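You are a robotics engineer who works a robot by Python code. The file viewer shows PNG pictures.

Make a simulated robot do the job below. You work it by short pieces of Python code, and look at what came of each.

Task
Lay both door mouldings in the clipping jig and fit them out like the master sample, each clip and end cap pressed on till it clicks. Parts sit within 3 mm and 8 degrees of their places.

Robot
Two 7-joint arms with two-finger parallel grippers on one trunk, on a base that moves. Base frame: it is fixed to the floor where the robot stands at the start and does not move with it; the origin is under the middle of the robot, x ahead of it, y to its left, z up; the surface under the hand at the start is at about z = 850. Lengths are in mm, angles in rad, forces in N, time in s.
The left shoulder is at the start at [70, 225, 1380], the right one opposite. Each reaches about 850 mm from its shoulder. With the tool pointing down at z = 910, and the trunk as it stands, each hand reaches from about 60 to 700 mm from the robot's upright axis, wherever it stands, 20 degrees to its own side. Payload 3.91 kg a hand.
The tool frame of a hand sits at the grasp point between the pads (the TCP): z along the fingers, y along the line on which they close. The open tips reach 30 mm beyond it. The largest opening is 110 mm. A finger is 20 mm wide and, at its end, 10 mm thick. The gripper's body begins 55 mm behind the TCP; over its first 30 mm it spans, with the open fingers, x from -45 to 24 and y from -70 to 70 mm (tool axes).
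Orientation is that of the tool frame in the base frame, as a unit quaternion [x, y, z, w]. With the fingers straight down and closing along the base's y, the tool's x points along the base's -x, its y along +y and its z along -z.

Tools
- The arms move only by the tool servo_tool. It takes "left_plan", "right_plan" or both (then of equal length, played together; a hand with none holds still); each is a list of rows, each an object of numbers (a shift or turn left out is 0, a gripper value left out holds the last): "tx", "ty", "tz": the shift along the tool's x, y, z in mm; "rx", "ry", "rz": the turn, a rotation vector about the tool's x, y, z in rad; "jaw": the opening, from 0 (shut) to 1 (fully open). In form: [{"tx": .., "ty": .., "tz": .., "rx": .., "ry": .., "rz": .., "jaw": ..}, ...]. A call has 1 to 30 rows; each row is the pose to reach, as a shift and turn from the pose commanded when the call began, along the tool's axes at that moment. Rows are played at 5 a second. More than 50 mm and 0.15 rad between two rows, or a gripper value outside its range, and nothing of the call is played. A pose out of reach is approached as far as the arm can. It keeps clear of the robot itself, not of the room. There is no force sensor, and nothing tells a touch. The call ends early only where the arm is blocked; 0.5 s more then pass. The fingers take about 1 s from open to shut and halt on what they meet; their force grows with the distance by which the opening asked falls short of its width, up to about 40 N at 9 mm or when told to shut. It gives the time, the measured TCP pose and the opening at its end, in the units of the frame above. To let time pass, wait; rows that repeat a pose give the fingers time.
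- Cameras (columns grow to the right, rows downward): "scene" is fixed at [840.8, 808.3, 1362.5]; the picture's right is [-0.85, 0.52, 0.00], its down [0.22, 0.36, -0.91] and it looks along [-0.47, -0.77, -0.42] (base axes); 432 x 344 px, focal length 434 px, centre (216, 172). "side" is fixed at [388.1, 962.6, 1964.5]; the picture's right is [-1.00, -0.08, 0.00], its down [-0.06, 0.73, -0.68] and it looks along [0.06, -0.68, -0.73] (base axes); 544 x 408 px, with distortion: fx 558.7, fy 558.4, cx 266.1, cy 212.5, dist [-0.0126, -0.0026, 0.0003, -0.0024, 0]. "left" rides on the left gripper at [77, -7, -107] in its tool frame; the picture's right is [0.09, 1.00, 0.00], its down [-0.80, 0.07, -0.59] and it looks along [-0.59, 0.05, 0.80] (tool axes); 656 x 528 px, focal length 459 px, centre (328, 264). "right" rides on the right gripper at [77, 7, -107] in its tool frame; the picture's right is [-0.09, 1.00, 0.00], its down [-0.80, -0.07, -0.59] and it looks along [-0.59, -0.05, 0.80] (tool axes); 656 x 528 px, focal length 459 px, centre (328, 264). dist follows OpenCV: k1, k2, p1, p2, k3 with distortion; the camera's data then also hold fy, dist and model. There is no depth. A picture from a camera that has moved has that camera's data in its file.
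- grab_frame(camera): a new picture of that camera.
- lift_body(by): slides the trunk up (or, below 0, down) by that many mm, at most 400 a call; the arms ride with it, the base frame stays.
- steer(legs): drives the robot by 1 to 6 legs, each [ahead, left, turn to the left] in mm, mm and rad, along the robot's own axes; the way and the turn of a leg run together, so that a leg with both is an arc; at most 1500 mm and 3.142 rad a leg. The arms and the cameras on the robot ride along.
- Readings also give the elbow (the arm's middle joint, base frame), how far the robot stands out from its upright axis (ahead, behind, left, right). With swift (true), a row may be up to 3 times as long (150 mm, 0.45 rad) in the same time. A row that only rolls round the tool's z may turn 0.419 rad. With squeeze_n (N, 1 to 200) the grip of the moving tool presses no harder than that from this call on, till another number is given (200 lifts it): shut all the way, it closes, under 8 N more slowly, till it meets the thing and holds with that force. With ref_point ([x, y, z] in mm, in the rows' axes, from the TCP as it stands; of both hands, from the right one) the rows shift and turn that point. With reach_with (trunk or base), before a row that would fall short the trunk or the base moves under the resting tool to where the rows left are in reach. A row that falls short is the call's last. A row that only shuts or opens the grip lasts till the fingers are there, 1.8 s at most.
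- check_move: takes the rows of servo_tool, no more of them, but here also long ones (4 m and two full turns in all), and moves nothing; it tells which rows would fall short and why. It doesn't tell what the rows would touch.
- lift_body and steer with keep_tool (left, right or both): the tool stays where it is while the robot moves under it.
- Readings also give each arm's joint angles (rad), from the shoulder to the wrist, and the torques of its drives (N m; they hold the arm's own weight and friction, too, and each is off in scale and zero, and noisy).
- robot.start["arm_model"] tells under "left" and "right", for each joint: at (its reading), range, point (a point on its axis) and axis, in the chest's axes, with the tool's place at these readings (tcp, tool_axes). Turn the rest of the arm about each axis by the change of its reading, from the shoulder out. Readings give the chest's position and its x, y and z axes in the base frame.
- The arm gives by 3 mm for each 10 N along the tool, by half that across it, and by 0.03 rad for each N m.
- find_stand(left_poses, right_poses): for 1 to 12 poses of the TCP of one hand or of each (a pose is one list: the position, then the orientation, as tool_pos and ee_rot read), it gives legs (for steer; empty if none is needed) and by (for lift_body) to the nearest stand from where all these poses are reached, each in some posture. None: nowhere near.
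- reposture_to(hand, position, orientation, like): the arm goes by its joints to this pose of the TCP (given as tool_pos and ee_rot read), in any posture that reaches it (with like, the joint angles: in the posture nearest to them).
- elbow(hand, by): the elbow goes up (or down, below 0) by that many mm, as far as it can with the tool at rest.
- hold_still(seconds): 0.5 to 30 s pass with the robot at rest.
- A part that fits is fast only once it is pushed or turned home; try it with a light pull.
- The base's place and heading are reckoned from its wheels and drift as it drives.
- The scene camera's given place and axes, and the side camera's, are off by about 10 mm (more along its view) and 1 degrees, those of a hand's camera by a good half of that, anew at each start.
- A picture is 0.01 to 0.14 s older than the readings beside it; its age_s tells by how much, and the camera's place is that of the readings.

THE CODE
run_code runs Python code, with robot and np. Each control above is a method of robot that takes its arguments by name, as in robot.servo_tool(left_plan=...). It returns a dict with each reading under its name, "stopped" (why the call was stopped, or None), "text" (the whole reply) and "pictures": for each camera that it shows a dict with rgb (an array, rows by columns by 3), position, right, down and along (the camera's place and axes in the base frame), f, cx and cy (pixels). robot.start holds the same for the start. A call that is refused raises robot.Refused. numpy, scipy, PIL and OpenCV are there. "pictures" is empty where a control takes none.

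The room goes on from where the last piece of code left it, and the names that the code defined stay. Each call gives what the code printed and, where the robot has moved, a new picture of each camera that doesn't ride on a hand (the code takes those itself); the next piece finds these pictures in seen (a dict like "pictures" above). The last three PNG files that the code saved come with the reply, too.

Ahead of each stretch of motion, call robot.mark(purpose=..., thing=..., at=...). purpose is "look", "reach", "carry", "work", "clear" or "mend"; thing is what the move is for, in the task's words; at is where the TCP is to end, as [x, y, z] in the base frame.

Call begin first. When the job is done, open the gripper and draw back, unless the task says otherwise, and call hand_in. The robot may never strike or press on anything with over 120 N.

Request:
begin()

```text
The code runs in /workdir/runs/start0.
t: 0.0
left_tool_pos: [302.5, -60.1, 1184.0]
left_ee_rot: [0.0, 1.0, 0.001, -0.002]
left_grip_width: 110.2
left_joint angles: [2.62, -0.101, -2.107, 2.105, -0.489, 0.609, -2.449]
left_joint torques: [8.73, 7.18, 2.41, -4.35, -0.04, 0.04, -0.02]
left_elbow: [224.1, 178.2, 1632.3]
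right_tool_pos: [378.3, -493.3, 1073.8]
right_ee_rot: [0.0, 1.0, 0.0, -0.001]
right_grip_width: 110.3
right_joint angles: [-0.279, 1.689, 0.049, 1.768, -1.321, 0.066, 1.796]
right_joint torques: [12.23, 9.95, 7.47, -0.34, -0.06, 0.04, 0.01]
right_elbow: [98.2, -523.6, 1411.3]
trunk travel left (down, up): [-875.0, 65.0]
robot x, y, heading: [-1.1, -1.0, -0.003]
stands out: [424.0, 265.0, 282.0, 588.0]
chest position: [4.9, -3.7, 1379.4]
chest axes: [[1.0, 0.0, -0.0029], [0.0, 1.0, 0.0026], [0.0029, -0.0026, 1.0]]
at 0 s; pictures: scene, side
```

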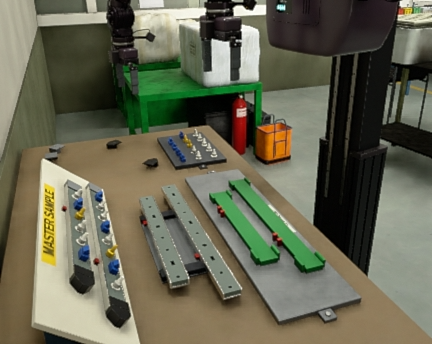

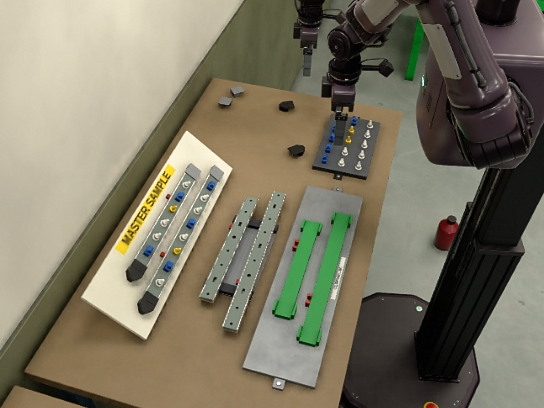

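```python
import numpy as np, cv2, json
from PIL import Image
print(robot.start.keys())
print(json.dumps(robot.start['arm_model'],default=str))
P={}
for c in ['scene','side','left','right']:
    r=robot.grab_frame(camera=c)
    p=r['pictures'][c]; P[c]=p
    print(c,{k:(v if k!='rgb' else v.shape) for k,v in p.items()})
def save(p,name,scale=1,crop=None):
    im=p['rgb'] if isinstance(p,dict) else p
    if crop: im=im[crop[1]:crop[3],crop[0]:crop[2]]
    if scale!=1: im=cv2.resize(im,None,fx=scale,fy=scale,interpolation=cv2.INTER_CUBIC)
    Image.fromarray(im).save(name)
save(P['left'],'l0.png',1.5);save(P['right'],'r0.png',1.5);save(P['side'],'s0.png',3,(50,60,420,400))
```

```text
dict_keys(['stopped', 'text', 't', 'left_tool_pos', 'left_ee_rot', 'left_grip_width', 'left_joint angles', 'left_joint torques', 'left_elbow', 'right_tool_pos', 'right_ee_rot', 'right_grip_width', 'right_joint angles', 'right_joint torques', 'right_elbow', 'trunk travel left (down, up)', 'robot x, y, heading', 'stands out', 'chest position', 'chest axes', 'pictures', 'arm_model'])
{"left": {"at": [2.61991, -0.10158, -2.10644, 2.10487, -0.48817, 0.60964, -2.44887], "range": [[-1.15192, 2.96706], [-0.40143, 2.56563], [-2.56563, 2.56563], [0.03491, 2.51327], [-1.46608, 1.46608], [-2.00713, 2.00713], [-3.00197, 3.00197]], "point": [[66.0, 158.5, 0.0], [66.0, 228.5, -0.2], [110.4, 219.6, 77.6], [222.1, 181.7, 252.5], [261.2, -24.5, 58.6], [294.5, -52.1, -2.6], [294.8, -52.3, -57.6]], "axis": [[0.0, -1.0, 0.0026], [-0.8684, 0.0013, 0.4959], [-0.4934, 0.0992, -0.8642], [0.7724, 0.5067, -0.3828], [-0.6282, 0.5212, -0.5776], [0.6385, 0.7696, 0.0], [-0.0047, 0.0039, 1.0]], "slides": [false, false, false, false, false, false, false], "tcp": [295.4, -52.9, -192.6], "tool_axes": [[-1.0, -0.0002, -0.0047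], [-0.0001, 1.0, -0.0039], [0.0047, -0.0039, -1.0]]}, "right": {"at": [-0.27855, 1.69018, 0.04869, 1.76732, -1.32052, 0.0658, 1.79577], "range": [[-1.15192, 2.96706], [-0.40143, 2.56563], [-2.56563, 2.56563], [0.03491, 2.51327], [-1.46608, 1.46608], [-2.00713, 2.00713], [-3.00197, 3.00197]], "point": [[66.0, -151.5, 0.8], [66.0, -221.5, 1.0], [69.0, -310.8, 11.5], [95.2, -519.1, 31.6], [370.2, -481.9, -36.5], [371.6, -487.0, -111.3], [371.9, -487.2, -166.3]], "axis": [[0.0, -1.0, 0.0026], [-0.9623, 0.0007, 0.2722], [0.0324, -0.9926, 0.1171], [0.2231, 0.1214, 0.9672], [0.222, -0.9725, 0.0708], [0.9749, 0.2228, 0.0033], [0.0044, -0.0043, -1.0]], "slides": [false, false, false, false, false, false, false], "tcp": [372.5, -487.8, -301.3], "tool_axes": [[-1.0, 0.0003, -0.0044], [0.0003, 1.0, -0.0043], [0.0044, -0.0043, -1.0]]}}
scene {'position': array([ 840.8,  808.3, 1362.5]), 'right': array([-0.8536,  0.521 ,  0.    ]), 'down': array([ 0.2214,  0.3628, -0.9052]), 'along': array([-0.4716, -0.7726, -0.425 ]), 'f': 434.2, 'cx': 216.0, 'cy': 172.0, 'age_s': 0.107, 'rgb': (344, 432, 3)}
side {'position': array([ 388.1,  962.6, 1964.5]), 'right': array([-0.9967, -0.0809,  0.    ]), 'down': array([-0.0594,  0.7316, -0.6791]), 'along': array([ 0.055 , -0.6769, -0.734 ]), 'f': 558.7, 'cx': 266.1, 'cy': 212.5, 'fy': 558.4, 'dist': array([-0.0126, -0.0026,  0.0003, -0.0024,  0.    ]), 'model': 'radial', 'age_s': 0.089, 'rgb': (408, 544, 3)}
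left {'position': array([ 224.1,  -65.6, 1292.7]), 'right': array([-0.0882,  0.9961,  0.0022]), 'down': array([0.8025, 0.0698, 0.5925]), 'along': array([ 0.59  ,  0.0541, -0.8056]), 'f': 459.0, 'cx': 328.0, 'cy': 264.0, 'age_s': 0.118, 'rgb': (528, 656, 3)}
right {'position': array([ 302.3, -486.5, 1181.3]), 'right': array([8.800e-02, 9.961e-01, 2.000e-04]), 'down': array([ 0.802 , -0.071 ,  0.5931]), 'along': array([ 0.5908, -0.052 , -0.8051]), 'f': 459.0, 'cx': 328.0, 'cy': 264.0, 'age_s': 0.095, 'rgb': (528, 656, 3)}
at 0 s; pictures: l0.png, r0.png, s0.png
```

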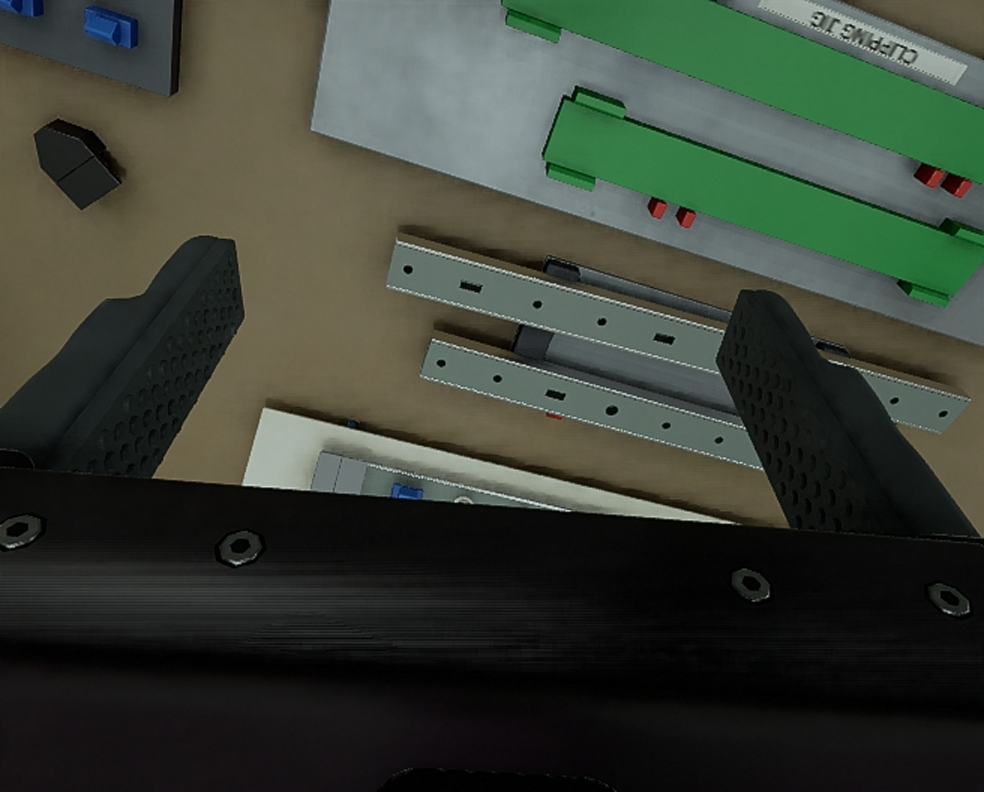

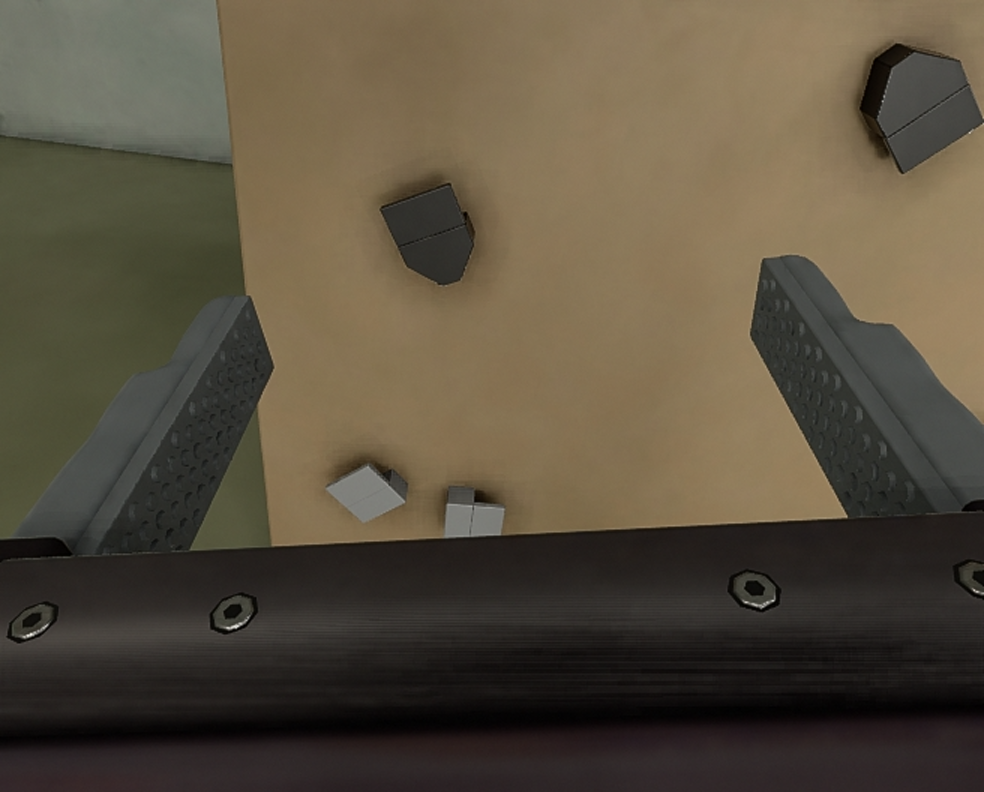

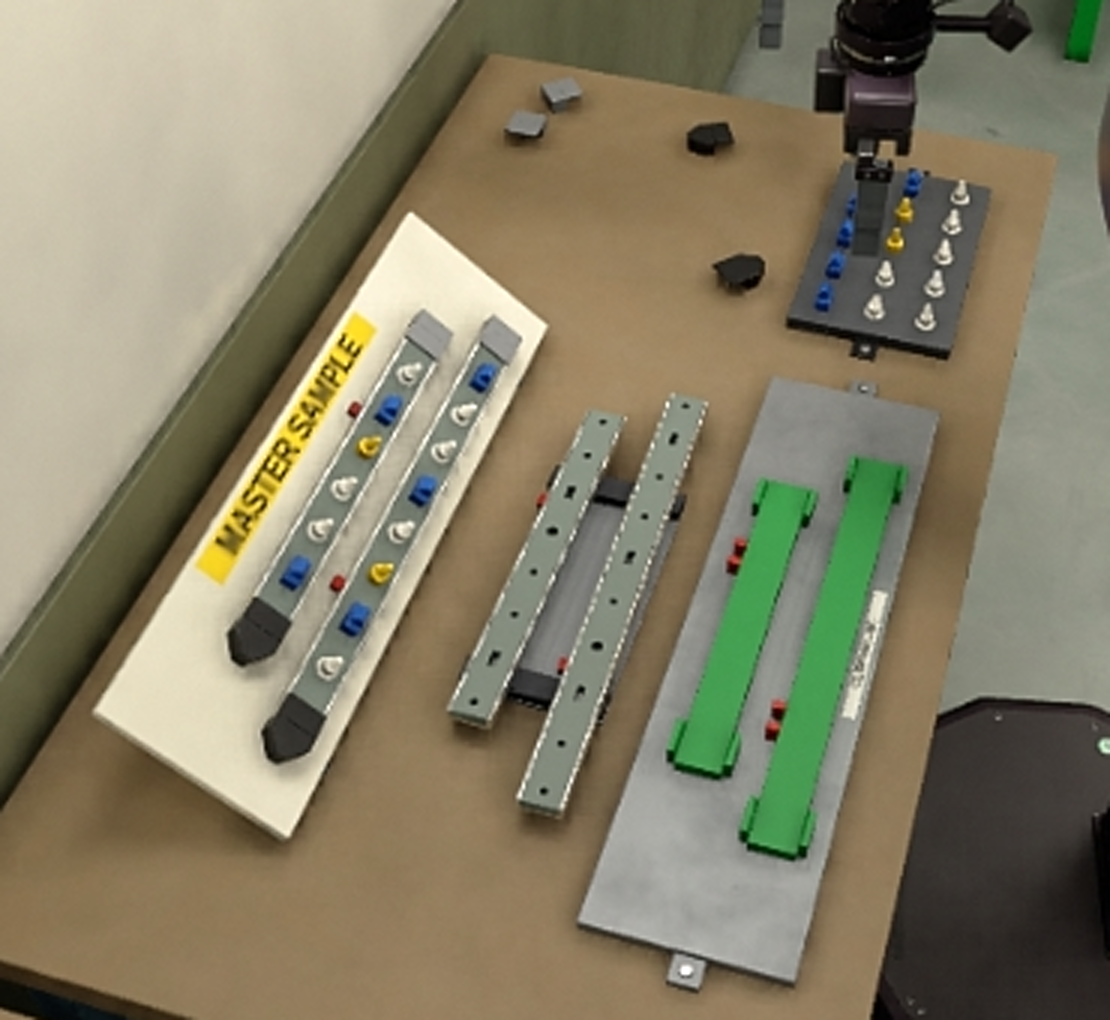

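```python
save(P['scene'],'c0.png',4,(10,120,250,344))
save(P['scene'],'c1.png',4,(130,120,380,344))
def ray(p,u,v):
    if 'dist' in p:
        K=np.array([[p['f'],0,p['cx']],[0,p['fy'],p['cy']],[0,0,1]])
        x,y=cv2.undistortPoints(np.array([[[u,v]]],float),K,np.array(p['dist']))[0,0]
    else:
        x=(u-p['cx'])/p['f'];y=(v-p['cy'])/p['f']
    d=np.array(p['along'])+x*np.array(p['right'])+y*np.array(p['down'])
    return d/np.linalg.norm(d)
def onz(p,u,v,z):
    d=ray(p,u,v);o=np.array(p['position']);return o+d*(z-o[2])/d[2]
def proj(p,X):
    X=np.asarray(X,float);d=X-np.array(p['position'])
    x=d@np.array(p['right']);y=d@np.array(p['down']);z=d@np.array(p['along'])
    if 'dist' in p:
        K=np.array([[p['f'],0,p['cx']],[0,p['fy'],p['cy']],[0,0,1]])
        return cv2.projectPoints(np.stack([x,y,z],-1).reshape(-1,3),np.zeros(3),np.zeros(3),K,np.array(p['dist']))[0].reshape(X.shape[:-1]+(2,))
    return np.stack([p['cx']+p['f']*x/z,p['cy']+p['f']*y/z],-1)
def tri(obs):
    A=np.zeros((3,3));b=np.zeros(3)
    for p,u,v in obs:
        d=ray(p,u,v);M=np.eye(3)-np.outer(d,d);A+=M;b+=M@np.array(p['position'])
    X=np.linalg.solve(A,b)
    return X,[np.round(proj(p,X)-[u,v],1) for p,u,v in obs]
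np.set_printoptions(precision=2,suppress=True,linewidth=160)
S=P['side']
for n,(u,v) in dict(jig1=(775,380),jig2=(938,412),jig3=(797,980),jig4=(580,922),tray1=(790,322),tray2=(948,352),tray3=(990,190),capB1=(738,270),capB2=(708,138),capG1=(525,125),capG2=(560,92),tab1=(490,57),tab2=(1055,155),tab3=(870,1000)).items():
    print(n,onz(S,50+u/3,60+v/3,855))
print(tri([(S,50+684/3,60+406/3),(P['left'],408/1.5,269/1.5)]))
print(tri([(S,50+602/3,60+422/3),(P['left'],441/1.5,363/1.5)]))
print(tri([(S,50+544/3,60+791/3),(P['left'],943/1.5,413/1.5)]))
print(tri([(S,50+773/3,60+380/3),(P['left'],312/1.5,130/1.5)]))
```

```text
jig1 [ 360.23 -169.51  855.  ]
jig2 [ 208.32 -139.59  855.  ]
jig3 [326.68 428.36 855.  ]
jig4 [483.09 396.49 855.  ]
tray1 [ 348.   -251.36  855.  ]
tray2 [ 195.79 -221.34  855.  ]
tray3 [ 141.05 -475.43  855.  ]
capB1 [ 402.01 -324.33  855.  ]
capB2 [ 444.5  -541.72  855.  ]
capG1 [ 647.41 -548.86  855.  ]
capG2 [ 616.12 -614.04  855.  ]
tab1 [ 704.98 -676.35  855.  ]
tab2 [  66.88 -542.73  855.  ]
tab3 [275.71 439.13 855.  ]
(array([ 437.58, -105.01,  873.56]), [array([1.7, 1.4]), array([-2.7,  5.3])])
(array([510.94, -79.63, 872.62]), [array([1.4, 1.4]), array([-2.4,  4.2])])
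(array([517.  , 306.27, 878.02]), [array([1. , 0.6]), array([-1.3,  2. ])])
(array([ 357.57, -166.65,  854.13]), [array([1.5, 1. ]), array([-2. ,  5.4])])
at 0 s; pictures: c0.png, c1.png
```

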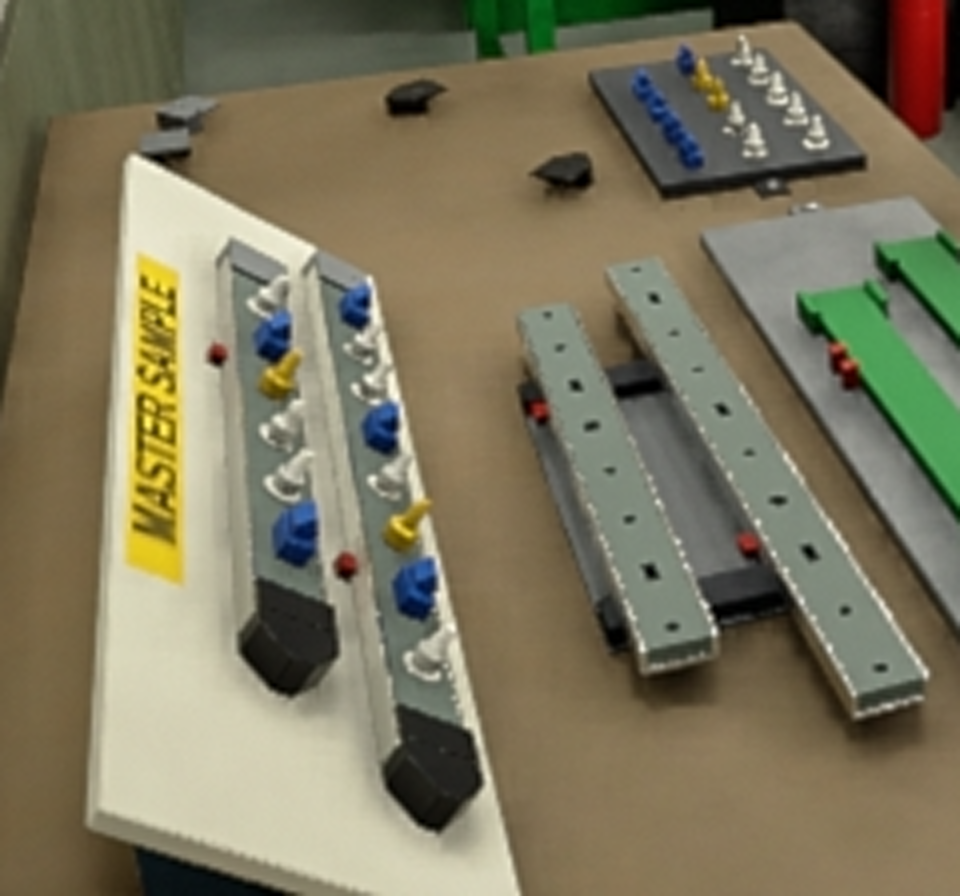

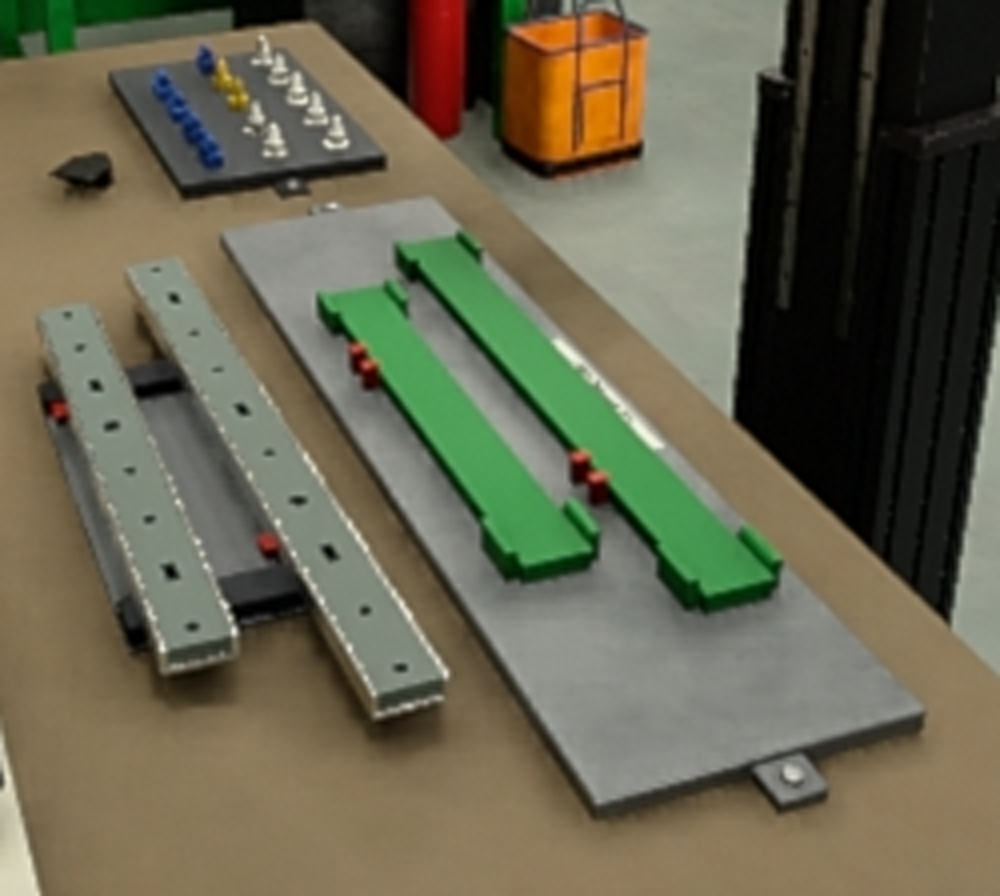

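```python
from scipy.spatial.transform import Rotation as Rot
for i in range(2):
    r=robot.grab_frame(camera='left')
    print({k:v for k,v in r.items() if k not in('pictures',)})
    p=r['pictures']['left']; print({k:(repr(v.tolist()) if isinstance(v,np.ndarray) else v) for k,v in p.items() if k!='rgb'})
for h in ['left','right']:
    r=robot.grab_frame(camera=h);p=r['pictures'][h]
    R=Rot.from_quat(r[h+'_ee_rot']).as_matrix()
    print(h,R.T@(p['position']-np.array(r[h+'_tool_pos'])),R.T@p['right'],R.T@p['down'],R.T@p['along'])
print([m for m in dir(robot) if not m.startswith('_')])
save(P['left'],'a.png',4,(0,0,330,200))
save(P['left'],'b.png',4,(240,0,560,260))
save(P['right'],'c.png',4,(200,100,400,380))
```

```text
{'stopped': None, 'text': 'taken', 'taken': ''}
{'position': '[224.1, -65.6, 1292.7]', 'right': '[-0.0882, 0.9961, 0.0022]', 'down': '[0.8025, 0.0698, 0.5925]', 'along': '[0.59, 0.0541, -0.8056]', 'f': 459.0, 'cx': 328.0, 'cy': 264.0, 'age_s': 0.118}
{'stopped': None, 'text': 'taken', 'taken': ''}
{'position': '[224.1, -65.6, 1292.7]', 'right': '[-0.0882, 0.9961, 0.0022]', 'down': '[0.8025, 0.0698, 0.5925]', 'along': '[0.59, 0.0541, -0.8056]', 'f': 459.0, 'cx': 328.0, 'cy': 264.0, 'age_s': 0.118}
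Traceback (most recent call last):
  File "code3", line 9, in <module>
    R=Rot.from_quat(r[h+'_ee_rot']).as_matrix()
                    ~^^^^^^^^^^^^^
KeyError: 'left_ee_rot'
at 0 s; pictures: none, as the robot has not moved
```

```python
r=robot.start
for h in ['left','right']:
    p=P[h]
    R=Rot.from_quat(r[h+'_ee_rot']).as_matrix()
    print(h,list(r[h+'_tool_pos']),list(r[h+'_ee_rot']))
    print(R.T@(p['position']-np.array(r[h+'_tool_pos'])),(R.T@p['right']).tolist(),(R.T@p['down']).tolist(),(R.T@p['along']).tolist())
print([m for m in dir(robot) if not m.startswith('_')])
print(r['text'])
save(P['left'],'a.png',4,(0,0,330,200))
save(P['left'],'b.png',4,(240,0,560,260))
save(P['right'],'c.png',4,(200,100,400,380))
```

```text
left [302.5, -60.1, 1184.0] [0.0, 1.0, 0.001, -0.002]
[  78.83   -5.28 -108.4 ] [0.08820410997945012, 0.9961020549897254, 0.00014501027494862522] [-0.8001238710806449, 0.07098806445967774, -0.5955644596777019] [-0.5932178803105987, 0.0524910598447008, 0.8033401552992239]
right [378.3, -493.3, 1073.8] [0.0, 1.0, 0.0, -0.001]
[  76.21    6.8  -107.35] [-0.08799942400057599, 0.9961, -0.000375999424000576] [-0.8008121971878027, -0.071, -0.5947028121971877] [-0.5924090167909831, -0.052, 0.803916790983209]
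['Refused', 'start']
t: 0.0
left_tool_pos: [302.5, -60.1, 1184.0]
left_ee_rot: [0.0, 1.0, 0.001, -0.002]
left_grip_width: 110.2
left_joint angles: [2.62, -0.101, -2.107, 2.105, -0.489, 0.609, -2.449]
left_joint torques: [8.73, 7.18, 2.41, -4.35, -0.04, 0.04, -0.02]
left_elbow: [224.1, 178.2, 1632.3]
right_tool_pos: [378.3, -493.3, 1073.8]
right_ee_rot: [0.0, 1.0, 0.0, -0.001]
right_grip_width: 110.3
right_joint angles: [-0.279, 1.689, 0.049, 1.768, -1.321, 0.066, 1.796]
right_joint torques: [12.23, 9.95, 7.47, -0.34, -0.06, 0.04, 0.01]
right_elbow: [98.2, -523.6, 1411.3]
trunk travel left (down, up): [-875.0, 65.0]
robot x, y, heading: [-1.1, -1.0, -0.003]
stands out: [424.0, 265.0, 282.0, 588.0]
chest position: [4.9, -3.7, 1379.4]
chest axes: [[1.0, 0.0, -0.0029], [0.0, 1.0, 0.0026], [0.0029, -0.0026, 1.0]]
at 0 s; pictures: a.png, b.png, c.png
```

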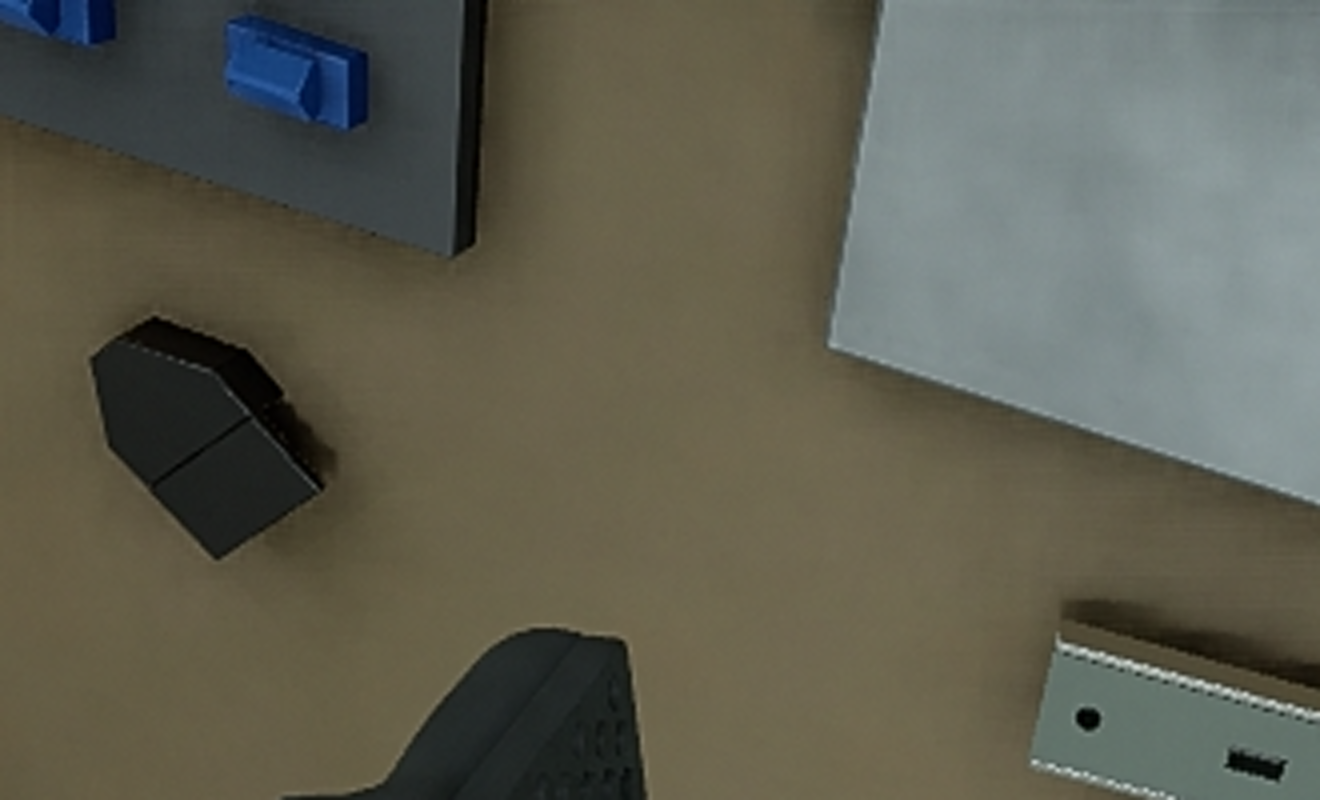

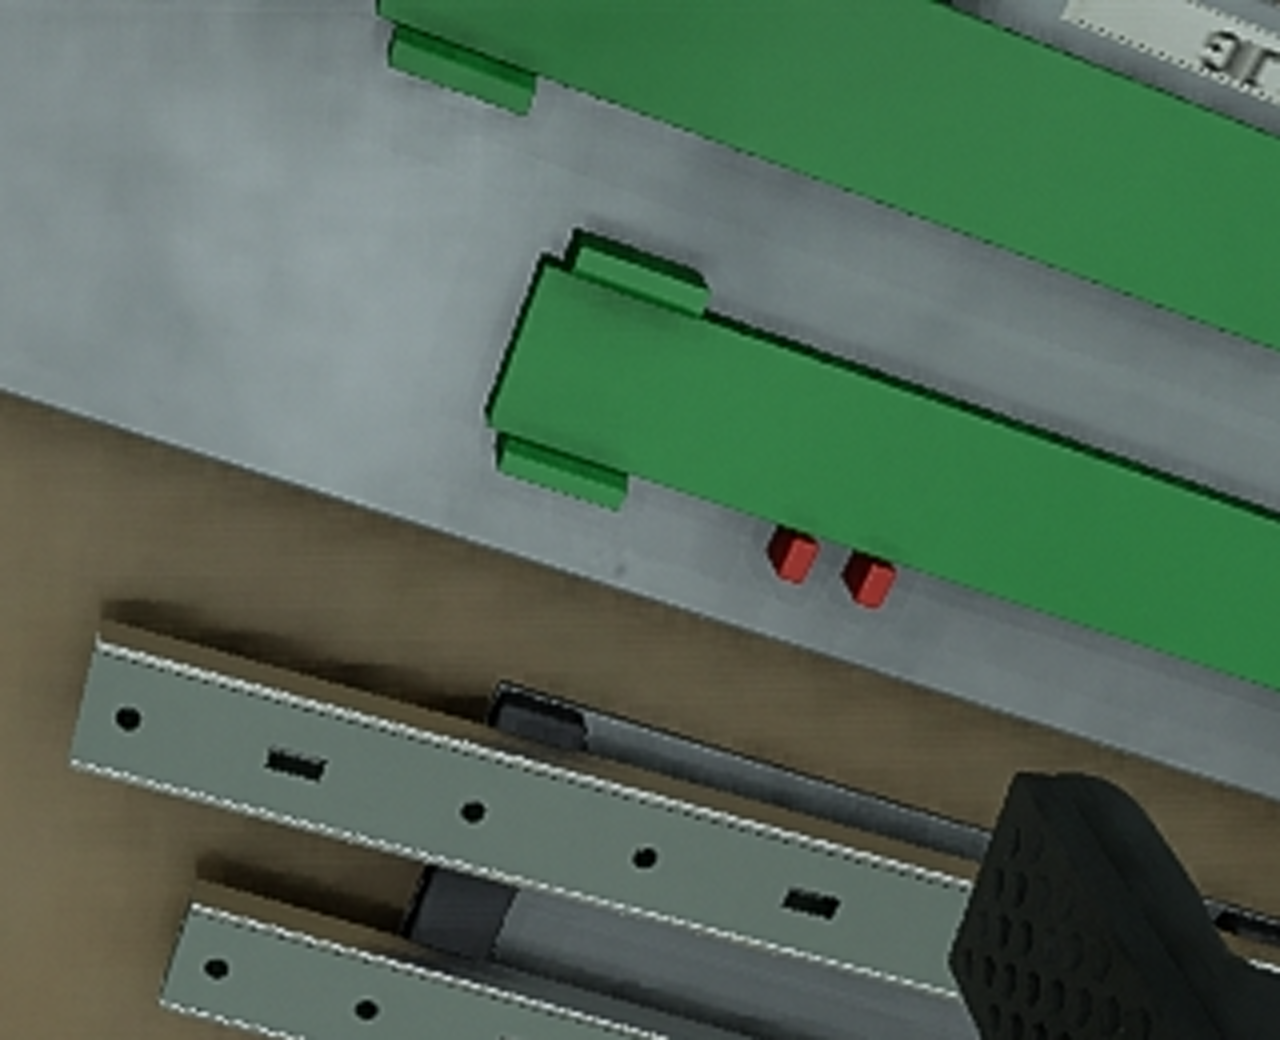

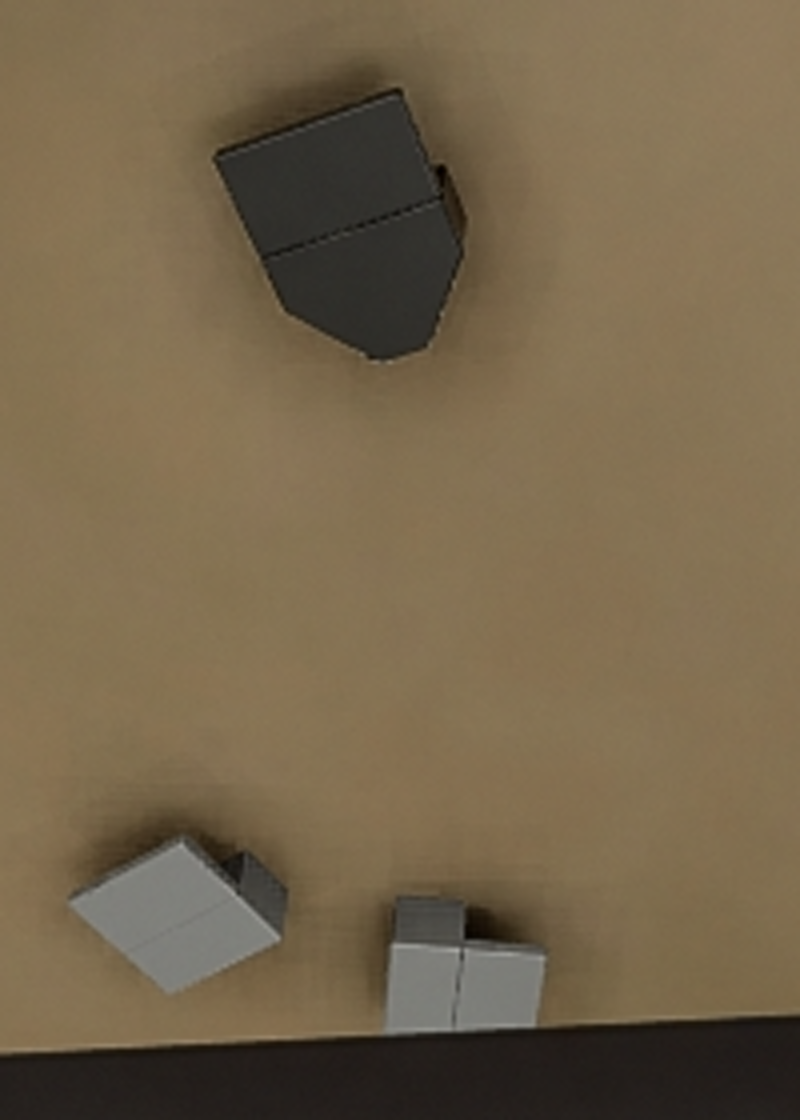

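```python
import pickle, os
from scipy.spatial.transform import Slerp
R0=np.diag([-1.,1,-1])
def Rz(a): return Rot.from_euler('z',a,degrees=True).as_matrix()
def Ry(yaw): return Rz(yaw)@R0
CMD={h:[np.array(robot.start[h+'_tool_pos'],float),R0.copy(),1.0] for h in ['left','right']}
LAST={'r':robot.start}
LOG=[]
def path(h,wps,step=35,astep=0.13,nmin=1):
    """wps: list of (pos,R,jaw[,step]); list of absolute poses"""
    p0,Ra,j0=CMD[h];out=[]
    for w in wps:
        p1=np.array(w[0],float) if w[0] is not None else p0
        Rb=w[1] if w[1] is not None else Ra
        if np.isscalar(Rb): Rb=Ry(Rb)
        j1=w[2] if len(w)>2 and w[2] is not None else j0
        st=w[3] if len(w)>3 else step
        rv=Rot.from_matrix(Ra.T@Rb).as_rotvec()
        n=max(nmin,int(np.ceil(np.linalg.norm(p1-p0)/st-1e-6)),int(np.ceil(np.linalg.norm(rv)/astep)))
        for i in range(1,n+1):
            s=i/n
            out.append((p0+(p1-p0)*s,Ra@Rot.from_rotvec(rv*s).as_matrix(),j0+(j1-j0)*s))
        p0,Ra,j0=p1,Rb,j1
    return out
def rows_of(h,poses):
    p0,Ra,j0=CMD[h];rows=[]
    for p,R,j in poses:
        t=Ra.T@(p-p0);rv=Rot.from_matrix(Ra.T@R).as_rotvec()
        d=dict(tx=t[0],ty=t[1],tz=t[2],rx=rv[0],ry=rv[1],rz=rv[2])
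        if abs(j-j0)>1e-9 or any('jaw' in q for q in rows): d['jaw']=float(np.clip(j,0,1))
        rows.append({k:float(v) for k,v in d.items()})
    return rows
def status(r,hands):
    for h in hands:
        R=Rot.from_quat(r[h+'_ee_rot']).as_matrix()
        e=Rot.from_matrix(R@CMD[h][1].T).as_rotvec()
        print(h,'t=%.1f'%r['t'],'cmd',CMD[h][0],'meas-cmd',np.array(r[h+'_tool_pos'])-CMD[h][0],'rot mrad',e*1000,'w',r[h+'_grip_width'],'stopped:',r['stopped'])
def play(plans,quiet=False,**kw):
    n=max(len(v) for v in plans.values())
    plans={h:v+[v[-1]]*(n-len(v)) for h,v in plans.items()}
    for k in range(0,n,30):
        a={h+'_plan':rows_of(h,v[k:k+30]) for h,v in plans.items()}
        r=robot.servo_tool(**a,**kw)
        LAST['r']=r
        for h,v in plans.items(): CMD[h]=list(v[k:k+30][-1])
        LOG.append(({h:list(CMD[h]) for h in CMD},{k:v for k,v in r.items() if k!='pictures'}))
        if r['stopped']:
            print('STOPPED',r['text']);break
    if not quiet: status(r,plans.keys())
    return r
def go(h,wps,step=35,quiet=False,**kw):
    return play({h:path(h,wps,step)},quiet=quiet,**kw)
def check(h,wps):
    ps=[]
    for w in wps: ps.append((np.array(w[0],float),Ry(w[1]) if np.isscalar(w[1]) else w[1],CMD[h][2]))
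    r=robot.check_move(**{h+'_plan':rows_of(h,ps)});print(r['text']);return r
PICS={}
def snap(cam,name):
    p=dict(robot.grab_frame(camera=cam)['pictures'][cam]);p['cam']=cam
    if cam in CMD:
        r=LAST['r'];p['cmd']=[np.array(CMD[cam][0]),np.array(CMD[cam][1])]
        p['meas']=[np.array(r[cam+'_tool_pos']),Rot.from_quat(r[cam+'_ee_rot']).as_matrix()];p['w']=r[cam+'_grip_width']
    PICS[name]=p;return p
for c,n in [('left','L0'),('right','R0'),('side','S0'),('scene','C0')]: snap(c,n)
check('left',[([400,0,1130],40),([470,60,1050],78),([477,100,900],78),([477,100,950],78),([310,140,950],78),([310,140,895],78),([310,140,950],78),([540,80,950],78),([540,80,900],78)])
check('left',[([400,0,1130],-40),([470,60,1050],-102),([477,100,900],-102),([477,100,950],-102),([310,140,950],-102),([310,140,895],-102)])
for yaw in [78,-102,-12]:
    print('right',yaw)
    check('right',[([250,-350,1000],yaw),([180,-430,895],yaw),([320,-270,895],yaw),([280,-60,905],yaw),([360,320,905],yaw),([430,260,905],yaw)])
```

```text
every row is in reach
left hand would fall short: row 1, 2, 3, 4, 5, 6 (row 1: the arm would meet the robot's body; short by 39.0 mm and 0.209 rad; another posture of the arm reaches the last pose; with reach_with the robot looks for a place from which the rows are in reach)
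right 78
right hand would fall short: row 4, 5, 6 (row 4: the arm would meet the other arm; short by 87.0 mm and 0.0 rad; no clear posture reaches the last pose from here; it does with the base 141.0 mm ahead and 141.0 to the left; with reach_with the robot looks for a place from which the rows are in reach)
right -102
right hand would fall short: row 1, 2, 3, 4, 5, 6 (row 1: joint 7 at its end (1 is at the shoulder); short by 90.0 mm and 0.768 rad; no clear posture reaches the last pose from here; it does with the base 141.0 mm ahead and 141.0 to the left; with reach_with the robot looks for a place from which the rows are in reach)
right -12
right hand would fall short: row 4, 5, 6 (row 4: the arm would meet the other arm; short by 88.0 mm and 0.0 rad; no clear posture reaches the last pose from here; it does with the base 141.0 mm ahead and 141.0 to the left; with reach_with the robot looks for a place from which the rows are in reach)
at 0 s; pictures: scene, side
```

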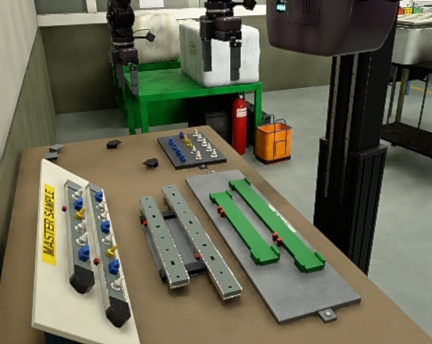

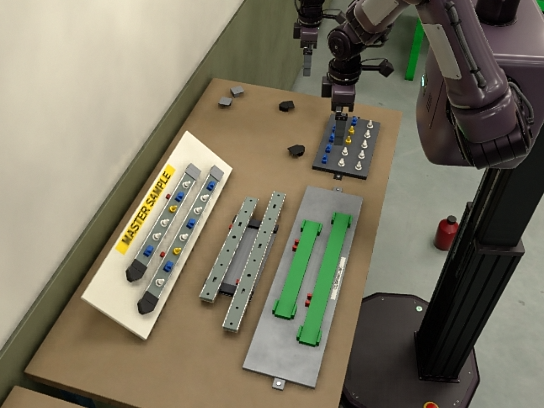

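```python
robot.mark(purpose='reach',thing='long door moulding',at=[477,100,900])
go('left',[([405,10,1080],78,0.75)])
p=snap('left','L1');save(p,'a.png',2)
print(p['position']-(CMD['left'][0]+CMD['left'][1]@[77,-7,-107]))
print(LAST['r']['text'])
```

```text
left t=3.9 cmd [ 405.   10. 1080.] meas-cmd [-0.5  3.8  0.2] rot mrad [0.3  2.81 4.05] w 82.2 stopped: None
[0.26 3.07 1.7 ]
t: 3.9
left_tool_pos: [404.5, 13.8, 1080.2]
left_ee_rot: [-0.631, 0.776, 0.001, -0.001]
left_grip_width: 82.2
left_joint angles: [2.15, 0.063, -2.313, 1.915, -0.745, 0.337, -1.574]
left_joint torques: [13.99, 3.66, 4.88, -2.21, -0.09, -0.04, 0.04]
left_elbow: [326.6, 228.1, 1532.2]
right_tool_pos: [378.7, -493.5, 1073.9]
right_ee_rot: [0.0, 1.0, 0.001, -0.002]
right_grip_width: 110.3
right_joint angles: [-0.276, 1.688, 0.047, 1.765, -1.323, 0.066, 1.792]
right_joint torques: [12.35, 9.69, 7.34, -0.24, -0.11, 0.03, 0.0]
right_elbow: [98.2, -523.6, 1411.3]
left joints allow a turn about the tool's z of: [1.571, -4.887]
trunk travel left (down, up): [-875.0, 65.0]
robot x, y, heading: [-1.1, -1.0, -0.003]
stands out: [465.0, 265.0, 300.0, 587.0]
chest position: [4.4, -2.4, 1380.9]
chest axes: [[1.0, 0.0, -0.0035], [0.0, 1.0, 0.0022], [0.0035, -0.0022, 1.0]]
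at 4 s; pictures: scene, side, a.png
```

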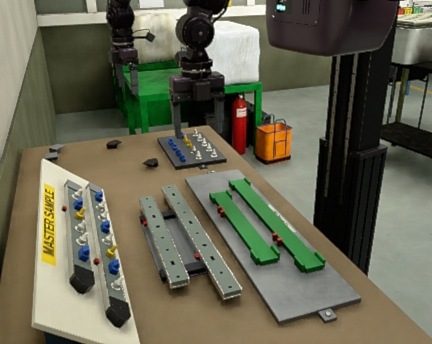

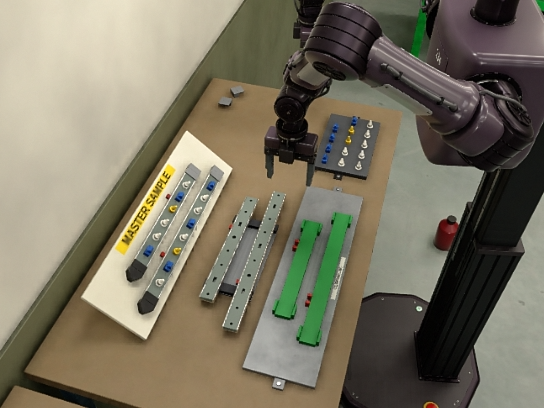

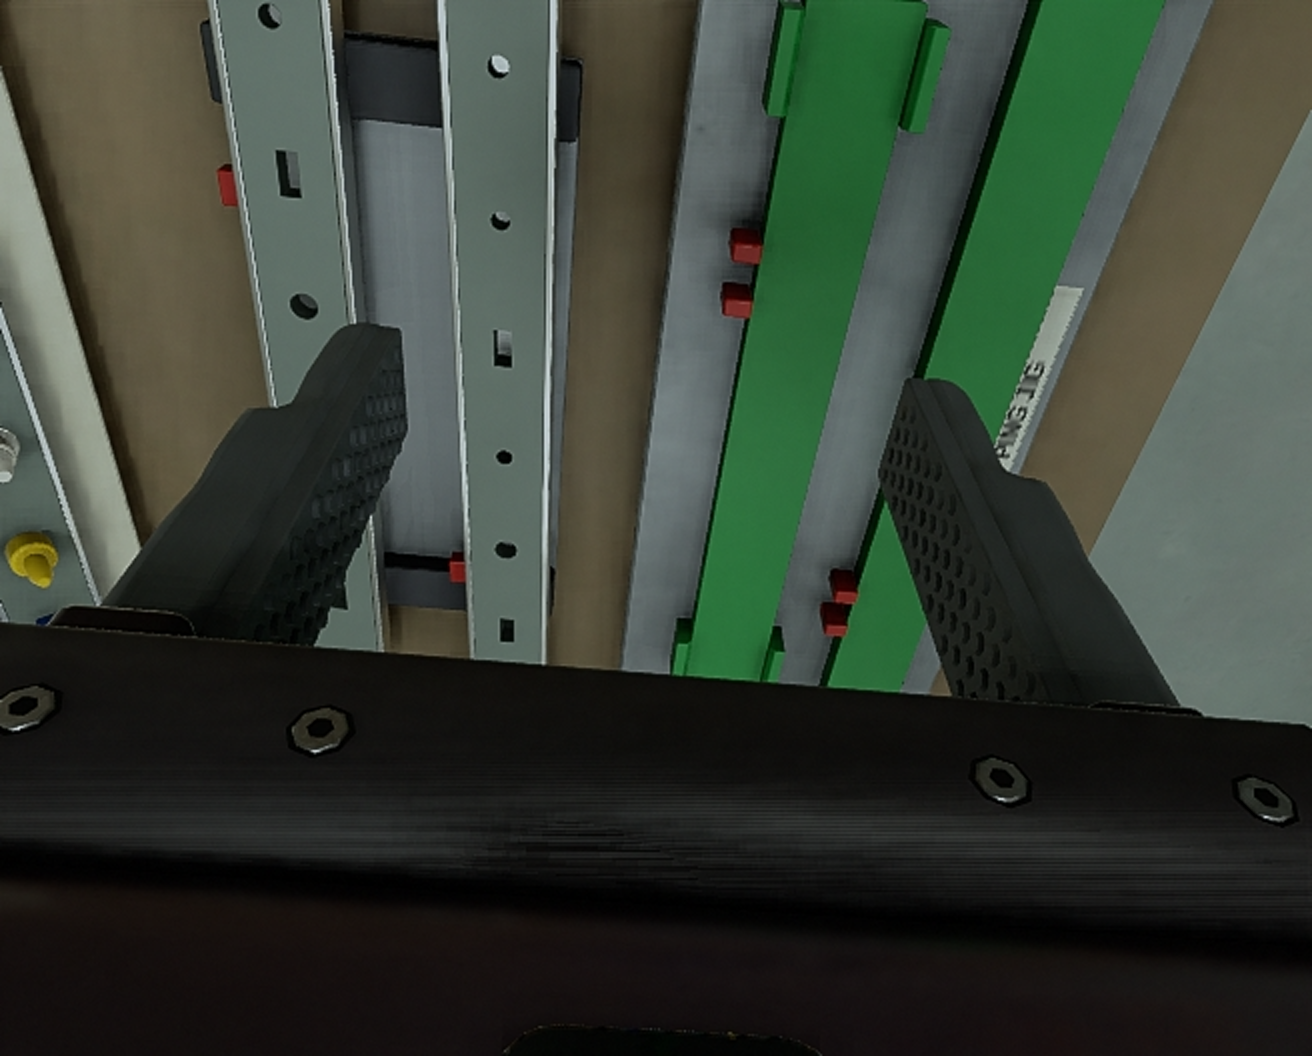

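```python
for n in ['L0','L1','R0']:
    p=PICS[n];t,R=p['meas']
    print(n,R.T@(p['position']-t),np.round(R.T@p['right'],4).tolist(),np.round(R.T@p['down'],4).tolist(),np.round(R.T@p['along'],4).tolist())
def grid(p,name,crop,scale,pts=None,tick=10):
    im=p['rgb'][crop[1]:crop[3],crop[0]:crop[2]]
    im=cv2.resize(im,None,fx=scale,fy=scale,interpolation=cv2.INTER_CUBIC).copy()
    f=lambda u,v:(int(round((u-crop[0]+.5)*scale-.5)),int(round((v-crop[1]+.5)*scale-.5)))
    for u in range(-(-crop[0]//tick)*tick,crop[2],tick):
        x=f(u,0)[0];cv2.line(im,(x,0),(x,8),(255,255,0),1)
        if u%(2*tick)==0: cv2.putText(im,str(u),(x-12,20),0,.4,(255,255,0),1)
    for v in range(-(-crop[1]//tick)*tick,crop[3],tick):
        y=f(0,v)[1];cv2.line(im,(0,y),(8,y),(255,255,0),1)
        if v%(2*tick)==0: cv2.putText(im,str(v),(10,y+4),0,.4,(255,255,0),1)
    if pts is not None:
        for q in np.reshape(pts,(-1,2)):
            if np.all(np.isfinite(q)) and np.abs(q).max()<5000: cv2.drawMarker(im,f(*q),(255,0,255),cv2.MARKER_CROSS,9,1)
    if name: Image.fromarray(im).save(name)
    return im
def tipsproj(p):
    t,R=p['meas'];w=p['w']/2
    return proj(p,np.array([t+R@[x,y,30] for x in(10,-10) for y in(-w,w)]))
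grid(PICS['L1'],'a.png',(150,140,500,280),4,tipsproj(PICS['L1']))
grid(PICS['L0'],'b.png',(100,130,550,280),3,tipsproj(PICS['L0']))
grid(PICS['R0'],'c.png',(100,130,570,280),3,tipsproj(PICS['R0']))
```

```text
L0 [  78.83   -5.28 -108.4 ] [0.0882, 0.9961, 0.0001] [-0.8001, 0.071, -0.5956] [-0.5932, 0.0525, 0.8033]
L1 [  77.62   -7.28 -108.5 ] [0.0867, 0.9963, 0.0017] [-0.801, 0.0708, -0.5945] [-0.5925, 0.0501, 0.8041]
R0 [  76.21    6.8  -107.35] [-0.088, 0.9961, -0.0004] [-0.8008, -0.071, -0.5947] [-0.5924, -0.052, 0.8039]
at 4 s; pictures: a.png, b.png, c.png
```

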